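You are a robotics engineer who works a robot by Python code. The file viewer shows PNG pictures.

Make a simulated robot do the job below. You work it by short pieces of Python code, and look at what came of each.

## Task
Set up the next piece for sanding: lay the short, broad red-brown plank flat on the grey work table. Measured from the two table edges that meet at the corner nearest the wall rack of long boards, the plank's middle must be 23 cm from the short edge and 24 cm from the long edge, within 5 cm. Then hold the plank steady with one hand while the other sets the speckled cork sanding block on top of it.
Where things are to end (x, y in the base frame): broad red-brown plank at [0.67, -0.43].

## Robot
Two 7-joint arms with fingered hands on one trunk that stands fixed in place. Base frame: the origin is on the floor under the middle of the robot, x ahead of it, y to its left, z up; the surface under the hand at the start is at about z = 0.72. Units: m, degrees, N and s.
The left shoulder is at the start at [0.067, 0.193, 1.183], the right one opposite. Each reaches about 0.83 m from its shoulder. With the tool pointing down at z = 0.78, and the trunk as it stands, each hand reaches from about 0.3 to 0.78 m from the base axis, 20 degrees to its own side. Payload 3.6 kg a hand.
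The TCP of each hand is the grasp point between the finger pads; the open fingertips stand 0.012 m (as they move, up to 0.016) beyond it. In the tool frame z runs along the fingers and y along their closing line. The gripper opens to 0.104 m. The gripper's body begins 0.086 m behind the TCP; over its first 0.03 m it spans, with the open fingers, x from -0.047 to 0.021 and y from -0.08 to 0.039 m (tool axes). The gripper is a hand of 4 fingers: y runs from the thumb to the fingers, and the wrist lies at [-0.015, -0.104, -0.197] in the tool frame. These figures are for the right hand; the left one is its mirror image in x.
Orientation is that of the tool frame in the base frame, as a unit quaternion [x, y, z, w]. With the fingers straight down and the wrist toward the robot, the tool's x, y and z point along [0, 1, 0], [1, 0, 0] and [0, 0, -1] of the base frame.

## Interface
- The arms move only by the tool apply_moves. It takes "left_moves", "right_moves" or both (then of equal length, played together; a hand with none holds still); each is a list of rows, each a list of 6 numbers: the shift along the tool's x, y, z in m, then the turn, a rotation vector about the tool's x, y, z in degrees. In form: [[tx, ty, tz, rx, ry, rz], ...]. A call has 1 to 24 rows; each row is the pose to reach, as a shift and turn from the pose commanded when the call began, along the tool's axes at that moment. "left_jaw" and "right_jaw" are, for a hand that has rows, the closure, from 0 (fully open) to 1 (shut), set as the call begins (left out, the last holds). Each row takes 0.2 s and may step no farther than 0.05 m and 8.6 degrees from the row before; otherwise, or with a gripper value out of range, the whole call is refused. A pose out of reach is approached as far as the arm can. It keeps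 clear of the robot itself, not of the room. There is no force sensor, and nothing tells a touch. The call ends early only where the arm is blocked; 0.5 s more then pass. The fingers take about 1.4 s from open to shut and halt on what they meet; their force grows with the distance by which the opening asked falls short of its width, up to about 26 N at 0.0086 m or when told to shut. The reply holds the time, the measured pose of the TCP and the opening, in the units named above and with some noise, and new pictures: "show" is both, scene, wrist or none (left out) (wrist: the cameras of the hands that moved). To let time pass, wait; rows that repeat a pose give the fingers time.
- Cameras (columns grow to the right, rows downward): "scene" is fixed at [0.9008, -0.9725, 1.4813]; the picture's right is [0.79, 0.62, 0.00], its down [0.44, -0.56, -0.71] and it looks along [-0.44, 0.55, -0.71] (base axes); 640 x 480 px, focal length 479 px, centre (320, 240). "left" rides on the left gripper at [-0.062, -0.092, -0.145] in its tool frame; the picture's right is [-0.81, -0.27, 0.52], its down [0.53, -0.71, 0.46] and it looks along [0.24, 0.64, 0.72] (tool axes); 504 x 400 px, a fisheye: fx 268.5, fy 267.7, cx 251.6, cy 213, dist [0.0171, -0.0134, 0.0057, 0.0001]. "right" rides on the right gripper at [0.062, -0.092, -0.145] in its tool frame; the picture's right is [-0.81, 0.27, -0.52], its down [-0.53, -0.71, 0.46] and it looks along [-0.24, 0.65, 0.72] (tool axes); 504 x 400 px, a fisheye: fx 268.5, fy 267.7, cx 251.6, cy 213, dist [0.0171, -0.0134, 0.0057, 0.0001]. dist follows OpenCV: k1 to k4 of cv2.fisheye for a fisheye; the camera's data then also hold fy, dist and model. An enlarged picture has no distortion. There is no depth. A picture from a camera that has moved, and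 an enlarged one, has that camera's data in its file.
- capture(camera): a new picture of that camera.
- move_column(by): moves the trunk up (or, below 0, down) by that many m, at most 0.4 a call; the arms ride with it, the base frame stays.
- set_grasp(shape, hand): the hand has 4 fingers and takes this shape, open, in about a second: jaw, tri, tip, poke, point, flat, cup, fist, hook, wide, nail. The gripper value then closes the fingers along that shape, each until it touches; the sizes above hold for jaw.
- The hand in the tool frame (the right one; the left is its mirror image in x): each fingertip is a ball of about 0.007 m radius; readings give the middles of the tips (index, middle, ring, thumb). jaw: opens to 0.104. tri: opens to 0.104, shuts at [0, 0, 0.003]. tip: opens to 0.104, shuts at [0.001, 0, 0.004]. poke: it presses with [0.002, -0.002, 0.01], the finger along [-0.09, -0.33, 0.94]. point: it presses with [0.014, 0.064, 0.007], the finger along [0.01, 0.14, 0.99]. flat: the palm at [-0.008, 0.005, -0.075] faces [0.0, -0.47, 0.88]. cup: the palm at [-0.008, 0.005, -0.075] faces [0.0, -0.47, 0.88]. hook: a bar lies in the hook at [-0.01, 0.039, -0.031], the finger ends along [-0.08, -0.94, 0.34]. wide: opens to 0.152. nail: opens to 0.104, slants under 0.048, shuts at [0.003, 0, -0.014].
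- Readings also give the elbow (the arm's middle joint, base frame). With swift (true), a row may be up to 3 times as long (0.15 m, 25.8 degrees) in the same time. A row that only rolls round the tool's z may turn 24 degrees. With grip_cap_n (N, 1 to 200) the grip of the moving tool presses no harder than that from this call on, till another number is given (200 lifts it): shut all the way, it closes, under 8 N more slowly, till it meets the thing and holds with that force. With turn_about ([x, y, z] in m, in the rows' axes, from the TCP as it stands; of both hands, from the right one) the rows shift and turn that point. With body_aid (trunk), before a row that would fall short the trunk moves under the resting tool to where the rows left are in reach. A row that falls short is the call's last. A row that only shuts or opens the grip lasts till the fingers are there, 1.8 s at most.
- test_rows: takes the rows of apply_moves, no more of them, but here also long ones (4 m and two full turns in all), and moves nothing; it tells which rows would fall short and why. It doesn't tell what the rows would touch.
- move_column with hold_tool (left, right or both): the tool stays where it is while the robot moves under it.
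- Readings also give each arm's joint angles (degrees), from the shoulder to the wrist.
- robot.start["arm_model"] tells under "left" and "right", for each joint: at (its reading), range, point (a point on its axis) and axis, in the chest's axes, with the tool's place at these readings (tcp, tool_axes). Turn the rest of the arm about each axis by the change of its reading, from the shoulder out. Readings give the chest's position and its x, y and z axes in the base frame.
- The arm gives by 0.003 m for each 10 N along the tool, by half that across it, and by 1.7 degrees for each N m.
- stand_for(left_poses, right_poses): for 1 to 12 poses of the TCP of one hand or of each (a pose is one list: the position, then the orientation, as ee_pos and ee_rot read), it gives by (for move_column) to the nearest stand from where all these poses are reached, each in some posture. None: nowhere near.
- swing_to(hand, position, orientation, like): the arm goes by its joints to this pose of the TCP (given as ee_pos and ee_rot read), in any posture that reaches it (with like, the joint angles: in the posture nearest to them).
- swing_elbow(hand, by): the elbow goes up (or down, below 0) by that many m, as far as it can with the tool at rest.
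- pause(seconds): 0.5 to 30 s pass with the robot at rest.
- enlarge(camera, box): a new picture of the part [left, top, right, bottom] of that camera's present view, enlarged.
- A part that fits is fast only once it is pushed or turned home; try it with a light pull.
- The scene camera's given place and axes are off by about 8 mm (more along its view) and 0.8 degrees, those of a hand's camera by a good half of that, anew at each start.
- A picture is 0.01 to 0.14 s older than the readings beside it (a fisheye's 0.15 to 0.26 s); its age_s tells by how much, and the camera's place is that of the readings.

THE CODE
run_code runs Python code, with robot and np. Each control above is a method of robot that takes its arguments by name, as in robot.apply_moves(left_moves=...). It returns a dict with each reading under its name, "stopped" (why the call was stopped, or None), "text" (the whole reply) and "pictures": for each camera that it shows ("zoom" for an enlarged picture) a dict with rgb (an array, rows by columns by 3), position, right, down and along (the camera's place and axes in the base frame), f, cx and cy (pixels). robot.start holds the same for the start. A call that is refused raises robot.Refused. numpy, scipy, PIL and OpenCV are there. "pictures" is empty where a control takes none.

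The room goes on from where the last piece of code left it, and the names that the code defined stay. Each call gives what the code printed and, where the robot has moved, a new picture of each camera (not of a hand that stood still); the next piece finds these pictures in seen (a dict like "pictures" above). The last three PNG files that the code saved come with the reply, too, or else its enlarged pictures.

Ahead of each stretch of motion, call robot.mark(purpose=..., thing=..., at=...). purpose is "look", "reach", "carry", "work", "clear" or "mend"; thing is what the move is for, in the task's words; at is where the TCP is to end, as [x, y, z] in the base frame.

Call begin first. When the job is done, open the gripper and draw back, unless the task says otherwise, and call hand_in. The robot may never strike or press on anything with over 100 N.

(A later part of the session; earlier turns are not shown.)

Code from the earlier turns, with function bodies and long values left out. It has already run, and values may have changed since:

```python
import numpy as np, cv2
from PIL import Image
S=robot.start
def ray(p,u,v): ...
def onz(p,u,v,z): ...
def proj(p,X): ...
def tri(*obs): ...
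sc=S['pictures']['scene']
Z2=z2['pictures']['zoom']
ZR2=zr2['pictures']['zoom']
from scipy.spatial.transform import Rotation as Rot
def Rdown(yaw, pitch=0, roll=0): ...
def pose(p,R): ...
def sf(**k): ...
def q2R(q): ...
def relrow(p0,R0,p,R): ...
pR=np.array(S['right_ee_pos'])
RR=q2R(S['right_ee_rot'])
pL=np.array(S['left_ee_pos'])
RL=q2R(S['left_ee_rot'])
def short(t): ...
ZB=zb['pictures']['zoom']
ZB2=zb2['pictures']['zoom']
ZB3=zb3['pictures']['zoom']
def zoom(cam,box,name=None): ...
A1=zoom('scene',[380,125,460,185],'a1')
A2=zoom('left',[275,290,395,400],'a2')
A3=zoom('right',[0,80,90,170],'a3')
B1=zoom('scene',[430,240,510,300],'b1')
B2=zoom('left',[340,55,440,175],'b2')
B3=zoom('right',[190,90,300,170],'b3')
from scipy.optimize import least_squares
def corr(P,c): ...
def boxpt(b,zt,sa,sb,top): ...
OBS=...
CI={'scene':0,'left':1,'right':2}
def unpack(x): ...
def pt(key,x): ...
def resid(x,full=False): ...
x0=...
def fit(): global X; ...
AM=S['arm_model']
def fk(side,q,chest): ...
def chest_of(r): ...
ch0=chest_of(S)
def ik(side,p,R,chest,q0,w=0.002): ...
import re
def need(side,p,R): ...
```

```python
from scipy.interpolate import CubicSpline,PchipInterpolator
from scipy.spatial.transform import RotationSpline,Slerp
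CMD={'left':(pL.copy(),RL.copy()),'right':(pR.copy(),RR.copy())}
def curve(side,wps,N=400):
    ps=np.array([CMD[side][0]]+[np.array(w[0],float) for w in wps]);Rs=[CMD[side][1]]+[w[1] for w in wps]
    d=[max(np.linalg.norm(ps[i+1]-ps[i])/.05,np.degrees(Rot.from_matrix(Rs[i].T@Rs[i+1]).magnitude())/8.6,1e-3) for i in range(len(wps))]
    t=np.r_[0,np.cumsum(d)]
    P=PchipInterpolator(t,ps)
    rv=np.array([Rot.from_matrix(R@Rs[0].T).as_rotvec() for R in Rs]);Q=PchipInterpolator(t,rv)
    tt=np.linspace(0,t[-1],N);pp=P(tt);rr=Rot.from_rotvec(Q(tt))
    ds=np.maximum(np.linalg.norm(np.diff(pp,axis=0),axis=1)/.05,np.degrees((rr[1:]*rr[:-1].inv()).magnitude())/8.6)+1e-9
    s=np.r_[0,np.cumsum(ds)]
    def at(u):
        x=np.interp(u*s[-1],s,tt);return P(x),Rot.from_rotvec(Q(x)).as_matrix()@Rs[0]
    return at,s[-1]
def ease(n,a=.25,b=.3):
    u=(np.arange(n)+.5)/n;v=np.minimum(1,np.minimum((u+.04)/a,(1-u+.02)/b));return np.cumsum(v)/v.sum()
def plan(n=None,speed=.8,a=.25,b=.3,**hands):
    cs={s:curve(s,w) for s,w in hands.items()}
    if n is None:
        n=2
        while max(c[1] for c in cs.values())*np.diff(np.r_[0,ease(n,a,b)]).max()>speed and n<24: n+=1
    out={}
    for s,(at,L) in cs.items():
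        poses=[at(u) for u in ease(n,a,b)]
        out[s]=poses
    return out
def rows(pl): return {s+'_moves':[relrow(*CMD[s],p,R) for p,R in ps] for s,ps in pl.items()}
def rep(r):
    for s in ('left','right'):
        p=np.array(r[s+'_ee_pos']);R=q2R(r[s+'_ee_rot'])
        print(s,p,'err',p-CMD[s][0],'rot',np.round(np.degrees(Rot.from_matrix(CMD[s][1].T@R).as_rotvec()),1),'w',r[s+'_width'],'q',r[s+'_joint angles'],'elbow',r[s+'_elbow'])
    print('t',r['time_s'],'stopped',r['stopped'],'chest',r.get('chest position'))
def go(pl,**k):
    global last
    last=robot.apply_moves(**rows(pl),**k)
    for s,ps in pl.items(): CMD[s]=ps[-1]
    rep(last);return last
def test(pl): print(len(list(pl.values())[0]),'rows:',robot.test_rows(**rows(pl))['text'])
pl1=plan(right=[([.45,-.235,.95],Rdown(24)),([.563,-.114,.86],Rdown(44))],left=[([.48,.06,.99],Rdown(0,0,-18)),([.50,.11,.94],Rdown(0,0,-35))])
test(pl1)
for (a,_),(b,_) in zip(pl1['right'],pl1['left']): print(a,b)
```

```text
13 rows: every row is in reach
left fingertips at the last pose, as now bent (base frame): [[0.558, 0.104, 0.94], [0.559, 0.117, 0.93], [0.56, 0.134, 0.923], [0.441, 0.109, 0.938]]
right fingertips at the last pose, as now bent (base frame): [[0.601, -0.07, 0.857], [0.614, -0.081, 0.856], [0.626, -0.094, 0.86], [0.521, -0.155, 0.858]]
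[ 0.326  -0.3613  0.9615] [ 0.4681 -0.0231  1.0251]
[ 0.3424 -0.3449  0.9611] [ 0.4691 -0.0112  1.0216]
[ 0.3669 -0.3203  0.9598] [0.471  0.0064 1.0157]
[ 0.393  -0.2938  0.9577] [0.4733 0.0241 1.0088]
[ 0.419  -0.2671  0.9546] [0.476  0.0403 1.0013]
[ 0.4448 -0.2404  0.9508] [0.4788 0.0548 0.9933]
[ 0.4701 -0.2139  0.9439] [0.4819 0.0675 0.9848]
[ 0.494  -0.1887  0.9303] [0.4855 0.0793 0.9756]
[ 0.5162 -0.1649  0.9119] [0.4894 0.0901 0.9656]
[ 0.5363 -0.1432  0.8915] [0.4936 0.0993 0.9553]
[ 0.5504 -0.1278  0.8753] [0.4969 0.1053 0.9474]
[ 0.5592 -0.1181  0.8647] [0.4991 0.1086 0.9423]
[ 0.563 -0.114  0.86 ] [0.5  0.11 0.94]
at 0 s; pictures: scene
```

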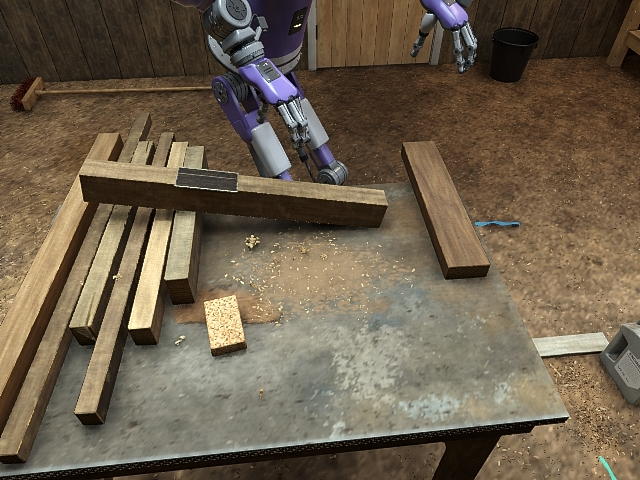

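```python
robot.mark(purpose='reach',thing='broad red-brown plank',at=[.568,-.11,.741])
r=go(pl1)
if r['stopped'] is None:
    r=robot.move_column(by=-.22,hold_tool='both');print(r['text']);last=r
```

```text
left [0.502  0.1098 0.939 ] err [ 0.002  -0.0002 -0.001 ] rot [ 0.  -0.1  0. ] w 0.1038 q [68.1, 58.5, -49.6, 121.4, 53.6, -51.5, 68.5] elbow [0.1991, 0.4478, 1.0604]
right [ 0.5636 -0.1147  0.8605] err [ 0.0006 -0.0007  0.0005] rot [ 0.1 -0.2  0. ] w 0.1039 q [-45.4, 147.2, 38.2, 95.1, 89.0, -11.7, 20.3] elbow [0.3326, -0.3465, 1.2428]
t 3.3 stopped None chest [0.0481, 0.0011, 1.1908]
time_s: 7.1
left_ee_pos: [0.5009, 0.1108, 0.9403]
left_ee_rot: [0.674, 0.674, -0.213, 0.213]
left_width: 0.1038
left_shape: jaw
left_fingertips: [[-0.0056, 0.0581, 0.0028], [0.011, 0.0591, 0.0035], [0.0285, 0.0607, -0.0002], [-0.0006, -0.0585, 0.0023]]
left_joint angles: [107.0, 56.0, -34.6, 127.9, 79.0, -82.6, 75.5]
left_elbow: [0.2929, 0.4413, 0.9211]
right_ee_pos: [0.5622, -0.1152, 0.8616]
right_ee_rot: [0.391, 0.921, 0.0, 0.002]
right_width: 0.1039
right_shape: jaw
right_fingertips: [[0.0065, 0.0576, 0.0032], [-0.0105, 0.059, 0.0041], [-0.0283, 0.0589, -0.0003], [-0.0008, -0.0586, 0.0023]]
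right_joint angles: [-8.4, 134.4, 52.0, 108.5, 109.4, -40.2, 9.5]
right_elbow: [0.298, -0.3999, 1.1123]
trunk travel left (down, up): [-0.195, 0.341]
chest position: [0.0919, -0.0002, 0.9801]
chest axes: [[0.7705, 0.0, -0.6375], [0.0, 1.0, 0.0], [0.6375, 0.0, 0.7705]]
at 7 s; pictures: scene, right, left
```

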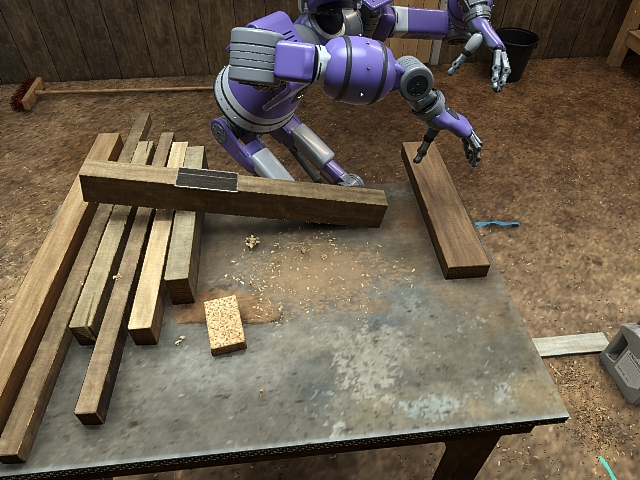

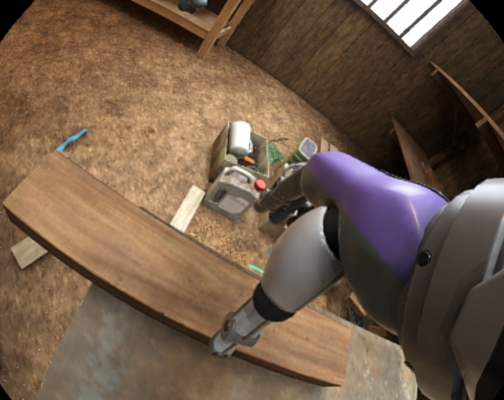

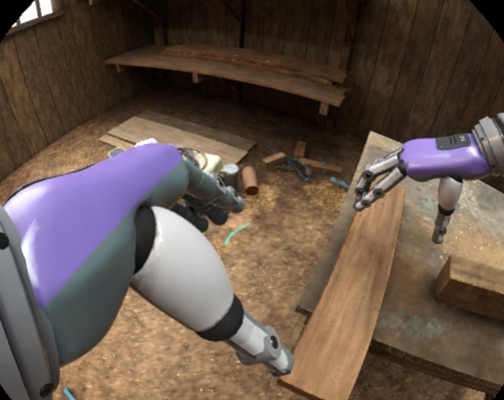

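```python
V1=dict(seen)
def draw(P,name,extra=(),scale=1):
    cam=name.split('_')[0]
    c,zt,Pk,C,T,F=unpack(X);Q=corr(P,c[CI[cam]])
    im=cv2.resize(P['rgb'],None,fx=scale,fy=scale,interpolation=cv2.INTER_CUBIC).copy()
    for b in (Pk,C):
        for sa in (1,-1):
            for sb in (1,-1):
                for t in (0,1):
                    u=(proj(Q,boxpt(b,zt,sa,sb,t))+.5)*scale-.5
                    if np.all(np.abs(u)<5000): cv2.circle(im,tuple(int(round(k)) for k in u),2,(0,255,0) if t else (0,200,255),-1)
    for e in extra:
        u=(proj(Q,e)+.5)*scale-.5
        if np.all(np.abs(u)<5000): cv2.circle(im,tuple(int(round(k)) for k in u),2,(255,0,0),-1)
    Image.fromarray(im).save(name+'.png')
def tips(r,s): return [np.array(r[s+'_ee_pos'])+q2R(r[s+'_ee_rot'])@np.array(t) for t in r[s+'_fingertips']]
C1=zoom('right',[0,135,110,245]);C2=zoom('right',[290,300,390,400]);C3=zoom('left',[335,120,485,270])
draw(C1,'right_1');draw(C2,'right_2');draw(C3,'left_3',tips(last,'right'))
```

```text
at 7 s; pictures: right_1.png, right_2.png, left_3.png
```

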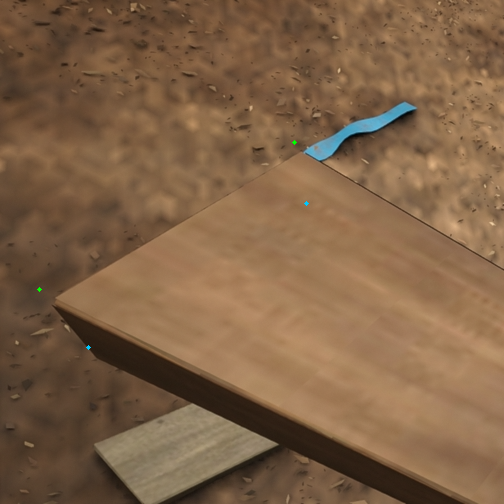

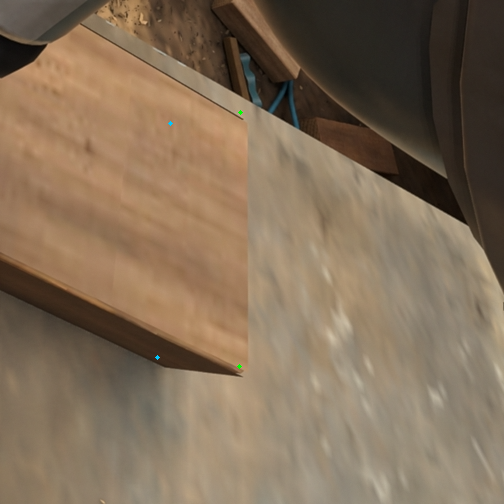

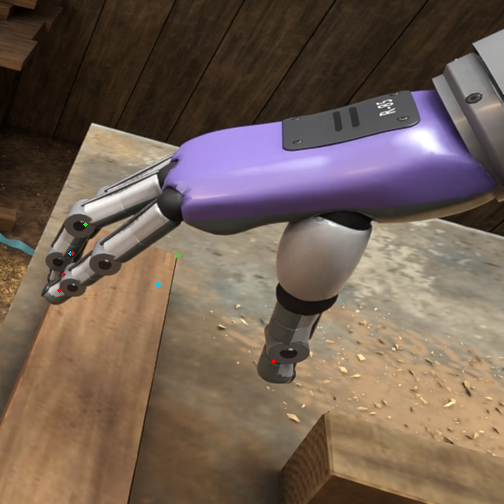

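```python
OBS+=[('right',C1,52,302,('P',1,-1,1)),('right',C1,305,151,('P',1,1,1)),('right',C1,96,359,('P',1,-1,0)),
('right',C2,248,377,('P',-1,-1,1)),('right',C2,247,120,('P',-1,1,1)),('right',C2,165,367,('P',-1,-1,0)),
('left',C3,179,253,('P',-1,-1,1)),('left',C3,91,123,('T',)),('left',C3,326,410,('F',1)),('left',C3,278,476,('F',2))]
x0=X.copy();fit()
ch=chest_of(last)
qL=np.array(last['left_joint angles']);qR=np.array(last['right_joint angles'])
for s in ('left','right'): print(CMD[s][0],fk(s,last[s+'_joint angles'],ch)[0])
def chain(side,ps):
    t=robot.test_rows(**{side+'_moves':[relrow(*CMD[side],p,R) for p,R in ps]})['text'].split('\n')[0]
    return t
for psi in (95,100):
  a=np.array([np.cos(np.radians(psi)),np.sin(np.radians(psi)),0]);c=np.array([.667,-.427,0])
  seq=[([.568,-.11,.741],Rdown(44)),([.575,-.12,.83],Rdown(43)),([.63,-.28,.83],Rdown(25)),(c+[0,0,.80],Rdown(psi-90)),(c+[0,0,.741],Rdown(psi-90)),(c+[0,0,.82],Rdown(psi-90)),([.432,-.675,.82],Rdown(-34.5)),([.432,-.675,.734],Rdown(-34.5)),([.44,-.67,.83],Rdown(-36)),(c-.02*a+[0,0,.83],Rdown(psi-180)),(c-.02*a+[0,0,.773],Rdown(psi-180))]
  print(psi,chain('right',seq))
  q=qR
  for p,R in seq:
      q,e,pts=ik('right',np.array(p),R,ch,q);print('  ',np.round(q),round(e,4),pts[3],pts[5])
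  for roll in (-25,-35):
    seq=[(c+.25*a+[0,0,.85],Rdown(psi-90,0,roll)),(c+.18*a+[0,0,.748],Rdown(psi-90,0,roll))]
    print('  left',roll,chain('left',seq))
    q=qL
    for p,R in seq:
      q,e,pts=ik('left',np.array(p),R,ch,q);print('  ',np.round(q),round(e,4),pts[3],pts[5])
```

```text
cams [[ 0.2649 -0.3427 -1.0041]
 [ 0.1033  0.3336 -0.1054]
 [ 0.5661  0.2756  0.1017]] [[ 0.0021 -0.0017  0.0039]
 [-0.0071 -0.0061  0.0087]
 [ 0.0015 -0.0064 -0.0084]]
zt 0.7238860664706432 0.0025290374134039786
plank [ 0.5726 -0.108   2.3386  0.4494  0.0875  0.0387] 133.99306014639353 [0.002  0.0015 0.0031 0.002  0.0006 0.0005]
cork [ 0.437  -0.6718  2.5382  0.1082  0.0612  0.025 ] 145.43005612712935 [0.0028 0.0028 0.0058 0.001  0.0006 0.0009]
T [ 0.9982 -0.4319]
[[ 0.5148 -0.2497  0.7938]
 [ 0.4787 -0.2124  0.7939]
 [ 0.4677 -0.2217  0.7266]
 [ 0.3451 -0.6684  0.7991]
 [ 0.346  -0.6691  0.722 ]]
[ 0.4  0.6  0.2  0.5  2.   0.9  0.3  0.8  0.9  0.8  0.5  0.9  0.6  0.6
  0.9  1.2  1.4  0.3  0.6  0.9  0.8  0.3  0.6  0.3  0.2  1.7  1.7  1.3
  1.6  1.8  0.8  0.8  0.5  0.7  0.5  0.5  0.5  1.4  1.2  1.1  0.1  0.1
  0.6  0.6  0.4  0.8  1.3  0.1  0.4  0.2  1.4  2.2 49.9 41.4]
[0.5  0.11 0.94] [0.4991 0.1108 0.9392]
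[ 0.563 -0.114  0.86 ] [ 0.5604 -0.1151  0.8613]
95 every row is in reach
   [-22. 138.  46. 109.  89. -26.  22.] 0.0 [ 0.3317 -0.3874  1.0674] [ 0.5033 -0.1933  0.9383]
   [-15. 134.  54. 107. 104. -39.  11.] 0.0 [ 0.3076 -0.4006  1.0896] [ 0.5089 -0.2021  1.0273]
   [-15. 123.  51.  91. 107. -44.   2.] 0.0 [ 0.2736 -0.4413  1.0611] [ 0.5417 -0.3377  1.0273]
   [-22. 122.  50.  70. 109. -43.  -0.] 0.0 [ 0.2775 -0.4468  1.0361] [ 0.5643 -0.451   0.9973]
   [-29. 122.  49.  70. 109. -36.  -0.] 0.0 [ 0.2852 -0.4464  1.0149] [ 0.5643 -0.451   0.9383]
   [-20. 122.  50.  69. 110. -46.  -1.] 0.0 [ 0.276  -0.4459  1.0429] [ 0.5643 -0.451   1.0173]
   [-17.  79.  74.  81.  72. -70.  15.] 0.0 [ 0.0863 -0.5046  0.9436] [ 0.3375 -0.6282  1.0173]
   [-20.  77.  62.  81.  73. -55.  18.] 0.0 [ 0.0766 -0.5029  0.9338] [ 0.3375 -0.6282  0.9313]
   [-15.  81.  73.  81.  71. -72.  18.] 0.0 [ 0.0937 -0.5052  0.9472] [ 0.3468 -0.6208  1.0273]
   [-36. 140.  72.  54.  67. -94.  96.] 0.0 [ 0.3568 -0.3742  1.0225] [ 0.6447 -0.3443  1.0273]
   [-41. 139.  71.  55.  66. -89. 100.] 0.0 [ 0.3585 -0.3777  0.9977] [ 0.6447 -0.3443  0.9703]
  left -25 left hand would fall short: row 1, 2 (row 1: the arm would meet the other arm; short by 0.039 m and 1.0 degrees; the last pose is in reach with the trunk moved by 0.1 m; with body_aid the robot looks for a place from which the rows are in reach)
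   [121.  -1. -66.  74.  44. -79.  82.] 0.0 [0.4168 0.1587 0.9316] [ 0.5327 -0.0905  1.0224]
   [114. -14. -73.  55.  36. -65.  84.] 0.0 [0.3945 0.0895 0.8958] [ 0.5388 -0.1602  0.9204]
  left -35 left hand would fall short: row 1, 2 (row 1: the arm would meet the other arm; short by 0.008 m and 0.0 degrees; the last pose is in reach with the trunk moved by 0.1 m; with body_aid the robot looks for a place from which the rows are in reach)
   [115.   3. -63.  81.  41. -73.  86.] 0.0 [0.4135 0.1826 0.9016] [ 0.5303 -0.0621  1.003 ]
   [108.  -9. -70.  63.  31. -59.  88.] 0.0 [0.3944 0.118  0.8662] [ 0.5364 -0.1319  0.901 ]
100 every row is in reach
   [-22. 138.  46. 109.  89. -26.  22.] 0.0 [ 0.3317 -0.3874  1.0674] [ 0.5033 -0.1933  0.9383]
   [-15. 134.  54. 107. 104. -39.  11.] 0.0 [ 0.3076 -0.4006  1.0896] [ 0.5089 -0.2021  1.0273]
   [-15. 123.  51.  91. 107. -44.   2.] 0.0 [ 0.2736 -0.4413  1.0611] [ 0.5417 -0.3377  1.0273]
   [-25. 121.  53.  67. 114. -45. -10.] 0.0 [ 0.2795 -0.447   1.0301] [ 0.5668 -0.4599  0.9973]
   [-32. 121.  52.  67. 115. -38. -11.] 0.0 [ 0.2862 -0.4469  1.0081] [ 0.5668 -0.4599  0.9383]
   [-23. 122.  53.  67. 114. -48. -10.] 0.0 [ 0.2783 -0.446   1.037 ] [ 0.5668 -0.4599  1.0173]
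   [-19.  79.  76.  81.  73. -69.  15.] 0.0 [ 0.0857 -0.5047  0.9458] [ 0.3375 -0.6282  1.0173]
   [-23.  78.  64.  81.  74. -54.  18.] 0.0 [ 0.0765 -0.5032  0.9369] [ 0.3375 -0.6282  0.9313]
   [-17.  81.  75.  81.  71. -71.  18.] 0.0 [ 0.093  -0.5053  0.9491] [ 0.3468 -0.6208  1.0273]
   [-36. 137.  73.  57.  66. -92.  92.] 0.0 [ 0.3505 -0.3831  1.021 ] [ 0.6376 -0.3465  1.0273]
   [-42. 137.  72.  59.  65. -87.  97.] 0.0 [ 0.3521 -0.3863  0.9966] [ 0.6376 -0.3465  0.9703]
  left -25 left hand would fall short: row 1, 2 (row 1: the arm would meet the other arm; short by 0.052 m and 2.0 degrees; the last pose is in reach with the trunk moved by 0.1 m; with body_aid the robot looks for a place from which the rows are in reach)
   [121.  -2. -68.  80.  40. -85.  91.] 0.0 [0.4163 0.1564 0.9299] [ 0.5039 -0.1035  1.0224]
   [114. -14. -75.  60.  33. -70.  93.] 0.0 [0.3936 0.0885 0.8938] [ 0.5161 -0.1724  0.9204]
  left -35 left hand would fall short: row 1, 2 (row 1: the arm would meet the other arm; short by 0.025 m and 1.0 degrees; the last pose is in reach with the trunk moved by 0.1 m; with body_aid the robot looks for a place from which the rows are in reach)
   [115.   3. -64.  87.  36. -79.  95.] 0.0 [0.4127 0.1802 0.8981] [ 0.499  -0.0754  1.003 ]
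   [108.  -9. -72.  68.  27. -65.  98.] 0.0 [0.393  0.1171 0.8628] [ 0.5111 -0.1444  0.901 ]
at 7 s; pictures: scene
```

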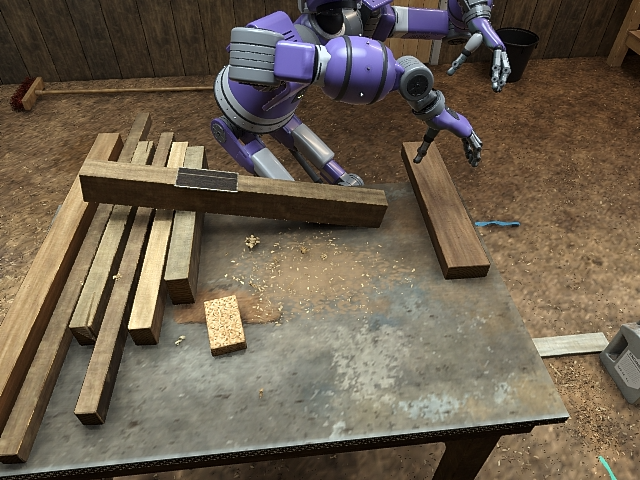

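```python
OBS=OBS[:-2]+[('left',C3,326,410,('F',0))]
x0=X.copy();fit()
c_,zt,Pk,Ck,T_,F_=unpack(X)
robot.mark(purpose='reach',thing='broad red-brown plank',at=[float(Pk[0]),float(Pk[1]),float(zt+.022)])
r=robot.set_grasp(shape='wide',hand='right');last=r;rep(r);print(r['right_fingertips'])
Rg=Rdown(np.degrees(Pk[2])-90)
pg=np.array([Pk[0],Pk[1],zt+.022])+Rg[:,0]*.005
print(pg)
pl=plan(right=[(pg+[0,0,.06],Rg),(pg,Rg)],speed=.6)
r=go(pl,right_jaw=.12);print(r['right_fingertips'])
```

```text
cams [[ 0.1993 -0.3525 -1.0114]
 [ 0.1537  0.0075 -0.075 ]
 [ 0.6282  0.3099  0.1139]] [[ 0.0019  0.004   0.0033]
 [-0.001  -0.0047  0.0128]
 [-0.0004 -0.0023 -0.0034]]
zt 0.7165605539755517 0.0017580112609385877
plank [ 0.5743 -0.1092  2.3391  0.4508  0.0879  0.0389] 134.02142043499808 [0.0018 0.0013 0.0027 0.0018 0.0005 0.0005]
cork [ 0.438  -0.6749  2.5381  0.1087  0.0615  0.0249] 145.42304782274243 [0.0024 0.0026 0.0057 0.0009 0.0006 0.0009]
T [ 1.0017 -0.4339]
[[ 0.5165 -0.2511  0.7861]
 [ 0.4797 -0.2136  0.786 ]
 [ 0.4692 -0.2229  0.7169]
 [ 0.3457 -0.6713  0.7918]
 [ 0.3466 -0.6721  0.7144]]
[0.6 0.4 0.3 0.9 1.5 0.6 0.7 0.3 0.9 0.8 0.5 0.9 0.3 0.5 0.6 1.3 1.4 0.2
 0.2 0.7 0.6 0.3 0.7 0.3 0.3 1.7 1.5 1.2 1.6 1.8 0.9 0.7 0.5 0.6 0.4 0.2
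 0.2 0.3 0.2 0.2 0.1 0.1 0.6 0.6 0.5 0.9 1.1 0.2 0.3 0.2 3.2 0.4 0.7]
left [0.5005 0.1113 0.9395] err [ 0.0005  0.0013 -0.0005] rot [ 0.  -0.1  0. ] w 0.1038 q [106.9, 56.0, -34.6, 127.9, 78.9, -82.5, 75.5] elbow [0.2929, 0.4413, 0.9211]
right [ 0.5619 -0.1148  0.861 ] err [-0.0011 -0.0008  0.001 ] rot [ 0.1 -0.2  0. ] w 0.1492 q [-8.5, 134.4, 51.9, 108.4, 109.3, -40.1, 9.5] elbow [0.297, -0.3982, 1.1089]
t 8.0 stopped None chest [0.0921, -0.0002, 0.9801]
[[0.0059, 0.0804, -0.0131], [-0.0107, 0.0803, -0.0111], [-0.0279, 0.0793, -0.0132], [-0.0008, -0.0833, -0.0148]]
[ 0.5709 -0.1056  0.7386]
left [0.5005 0.1113 0.9393] err [ 0.0005  0.0013 -0.0007] rot [ 0.  -0.1  0. ] w 0.1038 q [107.5, 55.8, -34.5, 127.8, 79.2, -82.9, 75.6] elbow [0.297, 0.4445, 0.9171]
right [ 0.5703 -0.1064  0.738 ] err [-0.0006 -0.0008 -0.0006] rot [ 0.1 -0.2  0. ] w 0.1324 q [-21.3, 138.2, 45.9, 109.2, 88.0, -26.0, 23.8] elbow [0.3363, -0.3851, 1.0672]
t 9.7 stopped None chest [0.0955, -0.0002, 0.9777]
[[0.006, 0.0733, -0.0055], [-0.0105, 0.0746, -0.0054], [-0.0287, 0.0738, -0.0093], [-0.0015, -0.0741, -0.0074]]
at 10 s; pictures: scene, right
```

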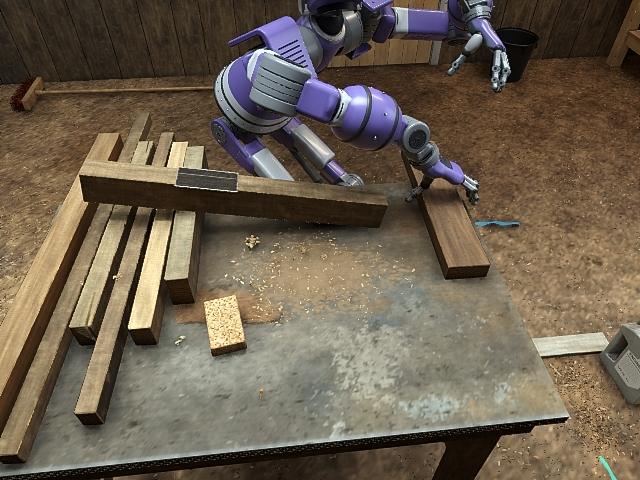

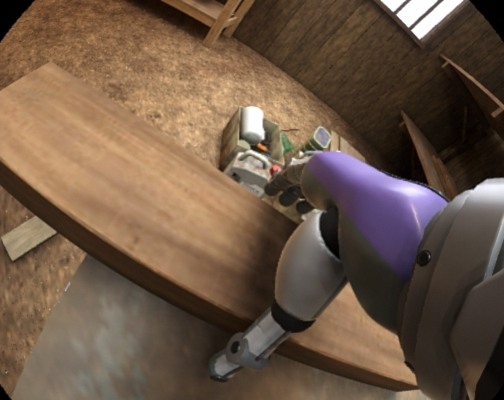

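```python
D1=zoom('scene',[385,140,505,230]);D2=zoom('left',[300,170,480,330])
draw(D1,'scene_1',tips(last,'right'));draw(D2,'left_2',tips(last,'right'));draw(seen['right'],'right_3',tips(last,'right'),2)
```

```text
at 10 s; pictures: scene_1.png, left_2.png, right_3.png
```

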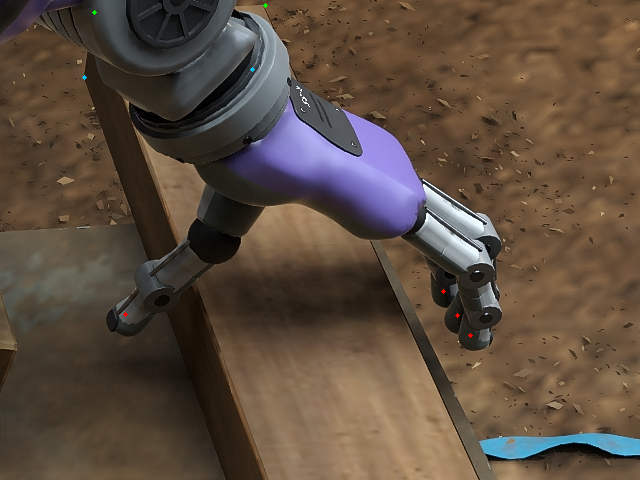

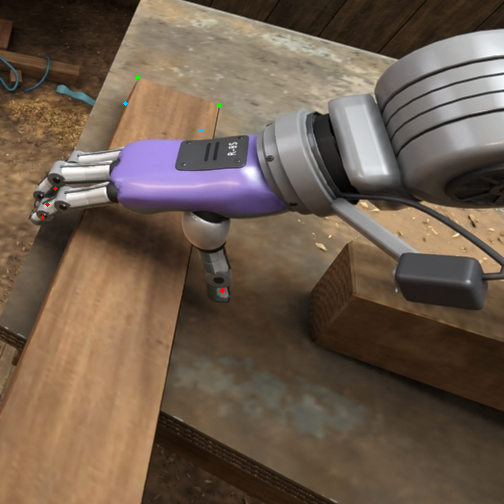

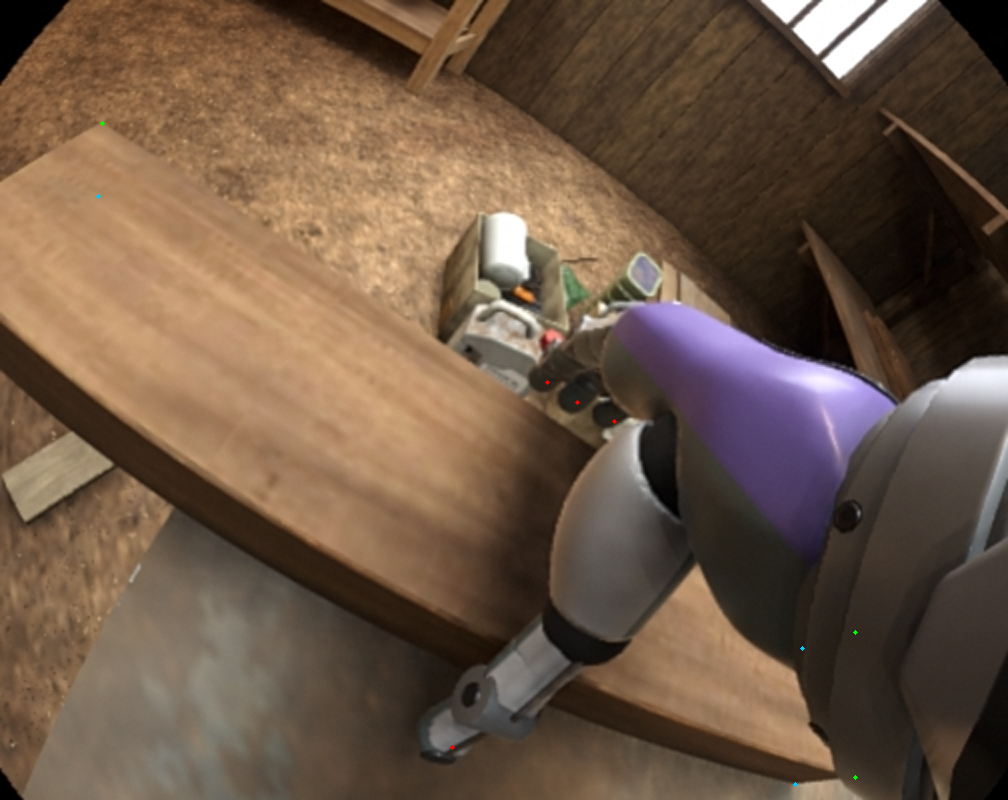

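```python
def hold(side,n=1): return {side:[CMD[side]]*n}
r=go(hold('right'),right_jaw=1.0);print(r['right_fingertips'])
```

```text
left [0.5006 0.1113 0.9392] err [ 0.0006  0.0013 -0.0008] rot [ 0.2 -0.1 -0. ] w 0.1038 q [107.5, 55.9, -34.5, 127.8, 79.2, -82.9, 75.6] elbow [0.297, 0.4445, 0.9171]
right [ 0.5704 -0.1065  0.7383] err [-0.0005 -0.0009 -0.0003] rot [-0.  -0.1  0. ] w 0.1 q [-21.3, 138.2, 45.9, 109.2, 88.1, -26.0, 23.7] elbow [0.3363, -0.3851, 1.0672]
t 11.6 stopped None chest [0.0956, -0.0002, 0.9777]
[[0.0059, 0.0602, 0.0028], [-0.0112, 0.0484, 0.0038], [-0.0272, 0.0466, 0.0001], [0.0005, -0.0615, 0.0007]]
at 12 s; pictures: scene, right
```

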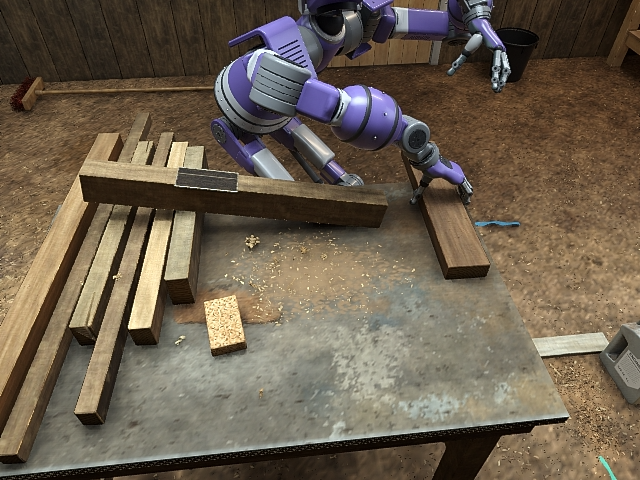

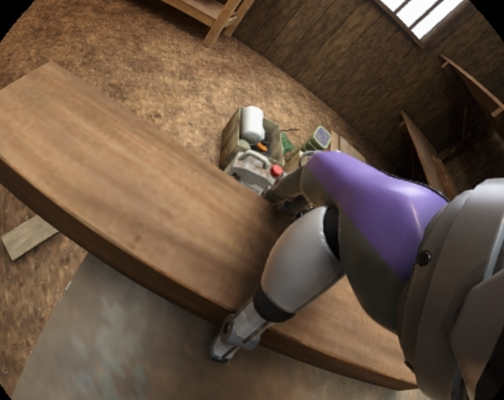

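```python
print(last['text'])
D1=zoom('scene',[400,160,490,225],'d1');D2=zoom('left',[305,215,405,290],'d2');D3=zoom('right',[190,270,300,380],'d3')
```

```text
time_s: 11.6
left_ee_pos: [0.5006, 0.1113, 0.9392]
left_ee_rot: [0.674, 0.674, -0.214, 0.212]
left_width: 0.1038
left_shape: jaw
left_fingertips: [[-0.0056, 0.0581, 0.0028], [0.011, 0.0591, 0.0035], [0.0285, 0.0607, -0.0002], [-0.0006, -0.0585, 0.0023]]
left_joint angles: [107.5, 55.9, -34.5, 127.8, 79.2, -82.9, 75.6]
left_elbow: [0.297, 0.4445, 0.9171]
right_ee_pos: [0.5704, -0.1065, 0.7383]
right_ee_rot: [0.391, 0.921, 0.0, 0.001]
right_width: 0.1
right_shape: wide
right_fingertips: [[0.0059, 0.0602, 0.0028], [-0.0112, 0.0484, 0.0038], [-0.0272, 0.0466, 0.0001], [0.0005, -0.0615, 0.0007]]
right_joint angles: [-21.3, 138.2, 45.9, 109.2, 88.1, -26.0, 23.7]
right_elbow: [0.3363, -0.3851, 1.0672]
right joints allow a turn about the tool's z of: [0.0, 0.0]
trunk travel left (down, up): [-0.195, 0.341]
chest position: [0.0956, -0.0002, 0.9777]
chest axes: [[0.7685, 0.0, -0.6398], [0.0, 1.0, 0.0], [0.6398, 0.0, 0.7685]]
at 12 s; pictures: d1.png, d2.png, d3.png
```

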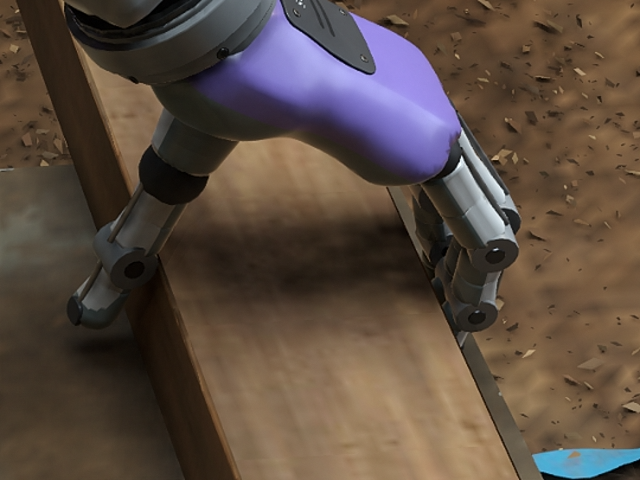

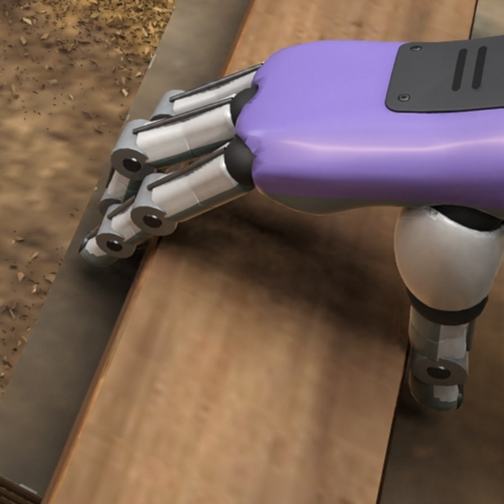

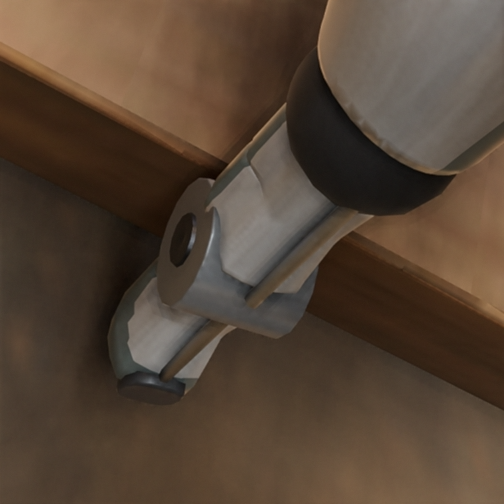

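```python
c_=unpack(X)[0]
def CC(cam,P): return corr(P,c_[CI[cam]])
pT=np.array(last['right_ee_pos']);RT=q2R(last['right_ee_rot'])
def tool(Xw): return RT.T@(Xw-pT)
def onx(P,u,v,x):
    d=RT.T@ray(P,u,v);o=tool(P['position']);return o+d*(x-o[0])/d[0]
k,e=tri((CC('left',D2),437,372),(CC('right',D3),183,236));print('thumb knuckle +x',tool(k),e)
print('thumb knuckle -x',[onx(CC('scene',D1),132,270,x) for x in (-.008,-.011)])
print('thumb tip',onx(CC('scene',D1),97,308,0),onx(CC('right',D3),155,335,0))
print('thumb upper joint',onx(CC('scene',D1),175,175,0),onx(CC('right',D3),370,140,0))
for n,u,v,x in [('idx pip',148,218,.014),('idx dip',113,243,.014),('idx tip',95,250,.006),('idx mcp',240,165,.008),('mid pip',130,163,-.003)]: print(n,onx(CC('left',D2),u,v,x))
for n,u,v,x in [('ring pip',495,257,-.036),('ring dip',478,318,-.036)]: print(n,onx(CC('scene',D1),u,v,x))
for sb in (1,-1): print('edge',tool(boxpt(Pk,zt,0,sb,1)))
E=[boxpt(Pk,zt,s,sb,t) for s in np.linspace(-.3,.3,13) for sb in (1,-1) for t in (0,1)]
draw(D1,'scene_1',E+tips(last,'right'));draw(D2,'left_2',E+tips(last,'right'));draw(D3,'right_3',E+tips(last,'right'))
```

```text
thumb knuckle +x [ 0.0123 -0.0526 -0.0186] [np.float64(0.0006), np.float64(0.0006)]
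thumb knuckle -x [array([-0.008 , -0.0529, -0.0181]), array([-0.011 , -0.054 , -0.0206])]
thumb tip [ 0.     -0.0595  0.0047] [ 0.     -0.0588  0.0077]
thumb upper joint [-0.     -0.0419 -0.0507] [-0.     -0.0377 -0.041 ]
idx pip [ 0.014   0.0506 -0.0313]
idx dip [ 0.014   0.0576 -0.0099]
idx tip [0.006  0.0623 0.009 ]
idx mcp [ 0.008   0.0322 -0.0681]
mid pip [-0.003   0.0638 -0.0354]
ring pip [-0.036   0.056  -0.0398]
ring dip [-0.036   0.0563 -0.0141]
edge [-0.0047  0.0449 -0.0171]
edge [-0.0047 -0.043  -0.0171]
at 12 s; pictures: scene_1.png, left_2.png, right_3.png
```

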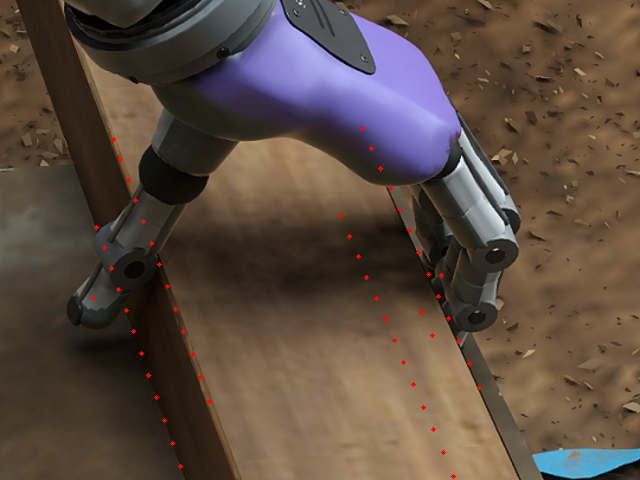

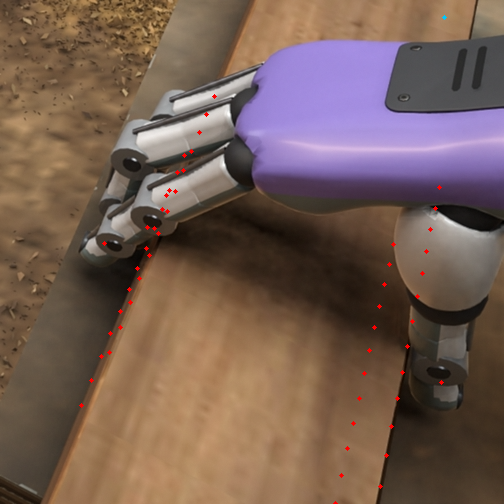

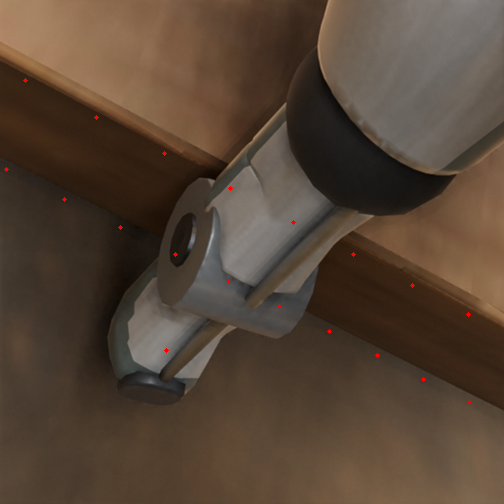

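```python
robot.mark(purpose='carry',thing='broad red-brown plank',at=[.667,-.424,.739])
p0=CMD['right'][0].copy()
r=go({'right':[(p0+[0,0,h],Rg) for h in (.004,.010,.017,.022)]});print(r['right_fingertips'])
D1=zoom('scene',[380,120,520,290],'d1');D2=zoom('left',[260,170,440,400],'d2');D3=zoom('right',[190,270,300,380],'d3')
```

```text
left [0.5016 0.1103 0.9394] err [ 0.0016  0.0003 -0.0006] rot [ 0.2 -0.1 -0. ] w 0.1038 q [107.5, 55.8, -34.5, 127.8, 79.3, -82.9, 75.6] elbow [0.297, 0.4445, 0.9171]
right [ 0.5728 -0.1056  0.7607] err [0.0019 0.     0.0001] rot [0. 0. 0.] w 0.0876 q [-19.2, 137.7, 47.6, 108.8, 93.5, -28.7, 19.8] elbow [0.3285, -0.3892, 1.0755]
t 13.5 stopped None chest [0.0948, -0.0003, 0.9782]
[[0.0053, 0.0519, 0.0044], [-0.011, 0.0453, 0.0037], [-0.0272, 0.0472, 0.0007], [0.0, -0.0521, 0.0033]]
at 13 s; pictures: scene, right, d1.png, d2.png, d3.png
```

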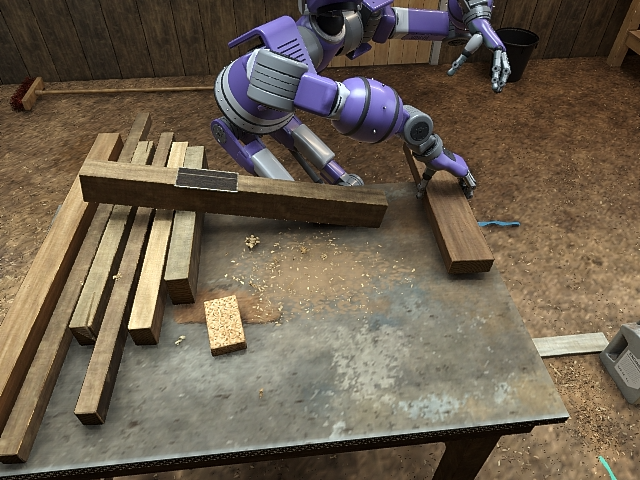

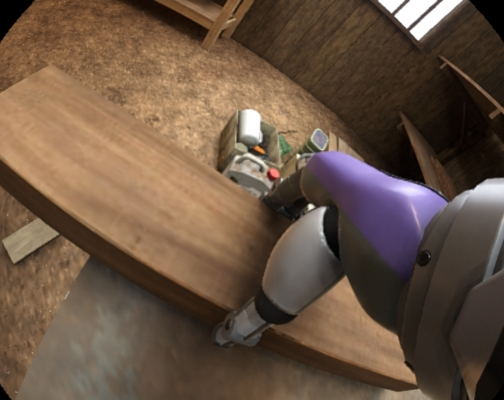

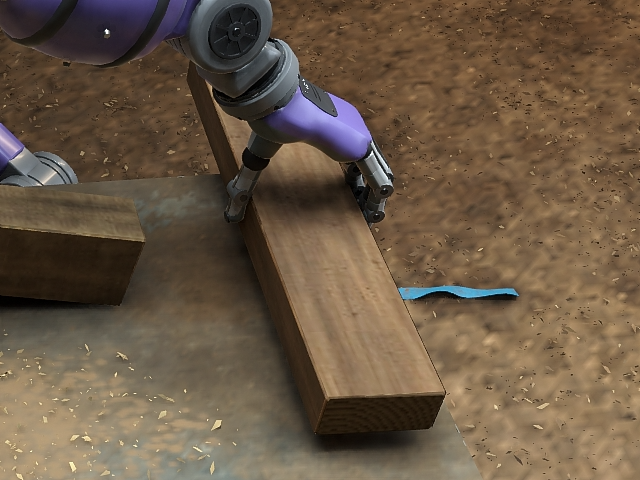

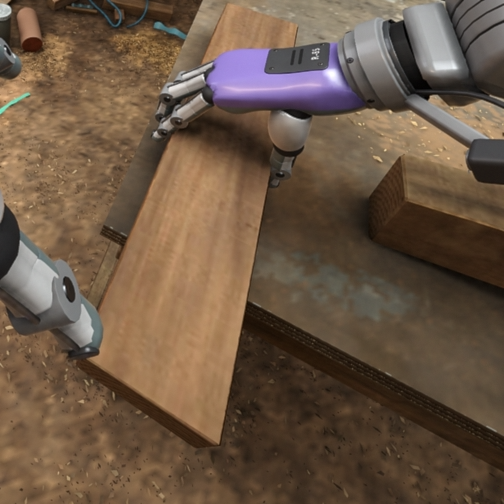

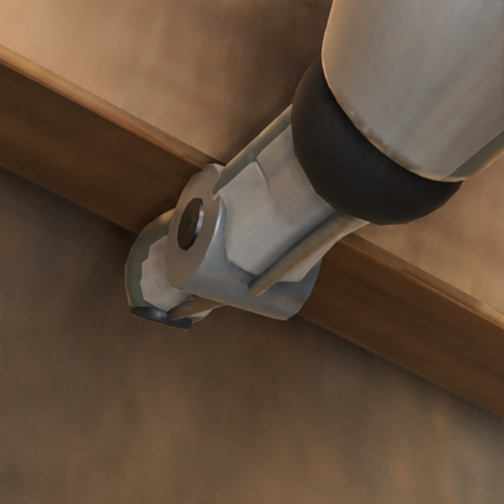

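```python
psi=95.;tgt=np.array([.669,-.426,0])
ax=np.array([np.cos(np.radians(psi)),np.sin(np.radians(psi)),0])
Rp=Rdown(psi-90);pp=tgt+Rp[:,0]*.005+[0,0,.7378]
RLg=Rdown(psi-90,0,-30)
pLg=tgt+.175*ax+[0,0,.746]
pLpre=pLg-RLg[:,2]*.10
pl=plan(n=20,a=.2,b=.45,right=[([.615,-.165,.785],Rdown(35)),([.662,-.29,.79],Rdown(17)),(pp+[0,.008,.03],Rdown(psi-89.5)),(pp,Rp)],left=[([.58,-.02,.92],Rdown(2,0,-33)),(pLpre,RLg)])
test(pl)
prev=CMD['right'][0]
for (p,R),(l,_) in zip(pl['right'],pl['left']):
    g=[R.T@(np.r_[f[:2],p[2]]-p) for f in F_[:2]]
    print(p,round(np.linalg.norm(p-prev),3),'beam in tool',g[0][:2],g[1][:2],'left',l);prev=p
```

```text
20 rows: every row is in reach
left fingertips at the last pose, as now bent (base frame): [[0.709, -0.203, 0.832], [0.709, -0.188, 0.823], [0.709, -0.172, 0.818], [0.592, -0.207, 0.83]]
right fingertips at the last pose, as now bent (base frame): [[0.719, -0.412, 0.733], [0.715, -0.429, 0.734], [0.717, -0.446, 0.737], [0.616, -0.427, 0.735]]
[ 0.5759 -0.1112  0.7639] 0.008 beam in tool [-0.0614 -0.1391] [-0.0089 -0.1403] left [0.5048 0.1033 0.9398]
[ 0.5847 -0.1213  0.7697] 0.015 beam in tool [-0.0518 -0.1372] [ 0.0007 -0.1398] left [0.5131 0.0914 0.9392]
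[ 0.5968 -0.1366  0.7773] 0.021 beam in tool [-0.0378 -0.1347] [ 0.0145 -0.1394] left [0.5248 0.0743 0.9376]
[ 0.6104 -0.1569  0.7838] 0.025 beam in tool [-0.0205 -0.1315] [ 0.0315 -0.139 ] left [0.5386 0.0533 0.9348]
[ 0.6224 -0.1791  0.7861] 0.025 beam in tool [-0.003  -0.1281] [ 0.0485 -0.1386] left [0.5518 0.0321 0.9311]
[ 0.6338 -0.2018  0.7876] 0.025 beam in tool [ 0.0145 -0.1265] [ 0.0653 -0.1401] left [0.5642 0.0106 0.9268]
[ 0.6442 -0.2249  0.7887] 0.025 beam in tool [ 0.032  -0.1264] [ 0.0818 -0.1431] left [ 0.5758 -0.0114  0.9219]
[ 0.653  -0.2486  0.7895] 0.025 beam in tool [ 0.0496 -0.1272] [ 0.0983 -0.147 ] left [ 0.5864 -0.0336  0.9166]
[ 0.6595 -0.2731  0.7899] 0.025 beam in tool [ 0.0675 -0.128 ] [ 0.115  -0.1505] left [ 0.5966 -0.0557  0.9098]
[ 0.6627 -0.2983  0.7899] 0.025 beam in tool [ 0.0859 -0.1275] [ 0.1321 -0.1524] left [ 0.6062 -0.0775  0.9015]
[ 0.6646 -0.3236  0.7886] 0.025 beam in tool [ 0.105  -0.1272] [ 0.15   -0.1542] left [ 0.6152 -0.0991  0.892 ]
[ 0.6661 -0.3485  0.7861] 0.025 beam in tool [ 0.1243 -0.1281] [ 0.1681 -0.157 ] left [ 0.6235 -0.1202  0.8816]
[ 0.6672 -0.3704  0.7827] 0.022 beam in tool [ 0.1416 -0.13  ] [ 0.1844 -0.1605] left [ 0.6303 -0.1388  0.8716]
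[ 0.6679 -0.3894  0.7784] 0.019 beam in tool [ 0.1566 -0.1324] [ 0.1986 -0.1641] left [ 0.6358 -0.1549  0.8623]
[ 0.6684 -0.4051  0.7729] 0.017 beam in tool [ 0.1692 -0.1348] [ 0.2104 -0.1674] left [ 0.6401 -0.1685  0.854 ]
[ 0.6686 -0.4153  0.7642] 0.013 beam in tool [ 0.1777 -0.1361] [ 0.2184 -0.1693] left [ 0.6435 -0.1798  0.847 ]
[ 0.6686 -0.4185  0.7537] 0.011 beam in tool [ 0.1803 -0.1365] [ 0.221  -0.1698] left [ 0.646  -0.1888  0.8412]
[ 0.6686 -0.42    0.7456] 0.008 beam in tool [ 0.1816 -0.1367] [ 0.2222 -0.17  ] left [ 0.6478 -0.1955  0.8369]
[ 0.6686 -0.4207  0.7403] 0.005 beam in tool [ 0.1823 -0.1367] [ 0.2229 -0.1701] left [ 0.6489 -0.1998  0.834 ]
[ 0.6686 -0.421   0.7378] 0.003 beam in tool [ 0.1825 -0.1367] [ 0.2231 -0.1701] left [ 0.6494 -0.2019  0.8326]
at 13 s; pictures: scene
```

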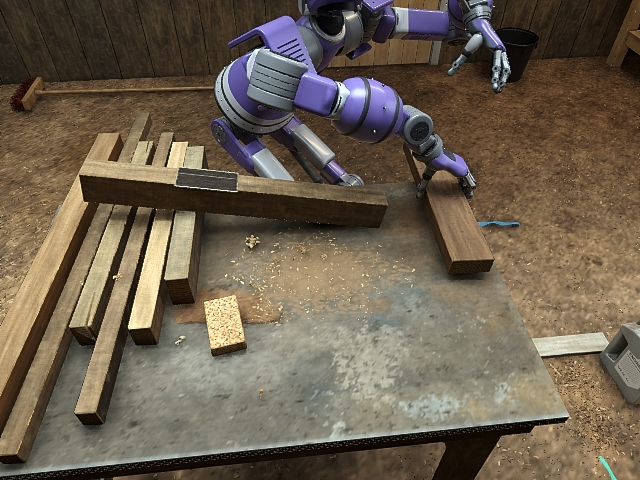

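```python
robot.mark(purpose='carry',thing='broad red-brown plank',at=[float(v) for v in pp])
r=go(pl);print(r['right_fingertips'])
```

```text
left [ 0.6501 -0.1997  0.8323] err [ 0.0007  0.0022 -0.0003] rot [-0.  -0.  -0.1] w 0.1038 q [119.1, -2.3, -68.9, 72.7, 42.2, -71.8, 86.2] elbow [0.4158, 0.1513, 0.9205]
right [ 0.6698 -0.42    0.742 ] err [0.0012 0.001  0.0042] rot [-0.3  0.1  0.2] w 0.0876 q [-27.2, 122.2, 45.8, 71.6, 109.2, -34.1, 1.5] elbow [0.2848, -0.4435, 1.0234]
t 17.9 stopped None chest [0.0937, 0.0004, 0.9798]
[[0.0053, 0.0519, 0.0044], [-0.011, 0.0453, 0.0037], [-0.0265, 0.0479, 0.0002], [0.0, -0.0521, 0.0033]]
at 18 s; pictures: scene, right, left
```

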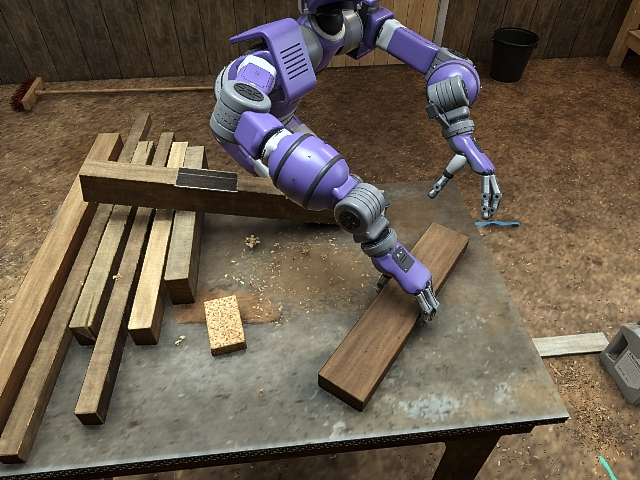

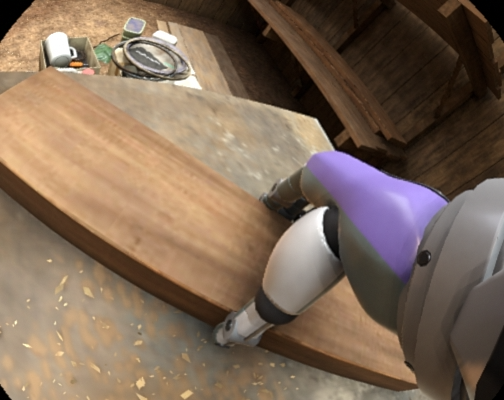

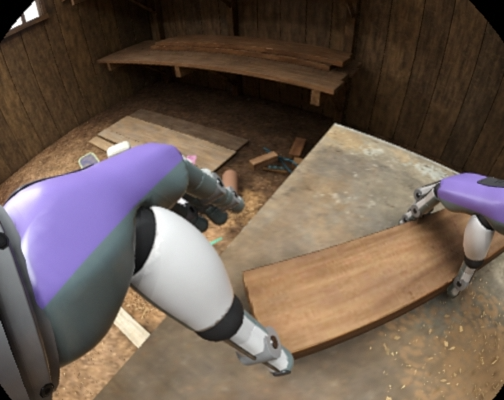

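```python
Pk_start=Pk.copy()
X[19:22]=[tgt[0],tgt[1],np.radians(psi)]
E1=zoom('scene',[300,330,420,420]);E2=zoom('scene',[395,205,495,280]);E3=zoom('left',[230,240,370,380])
draw(E1,'scene_1');draw(E2,'scene_2');draw(E3,'left_3',tips(last,'left'))
```

```text
at 18 s; pictures: scene_1.png, scene_2.png, left_3.png
```

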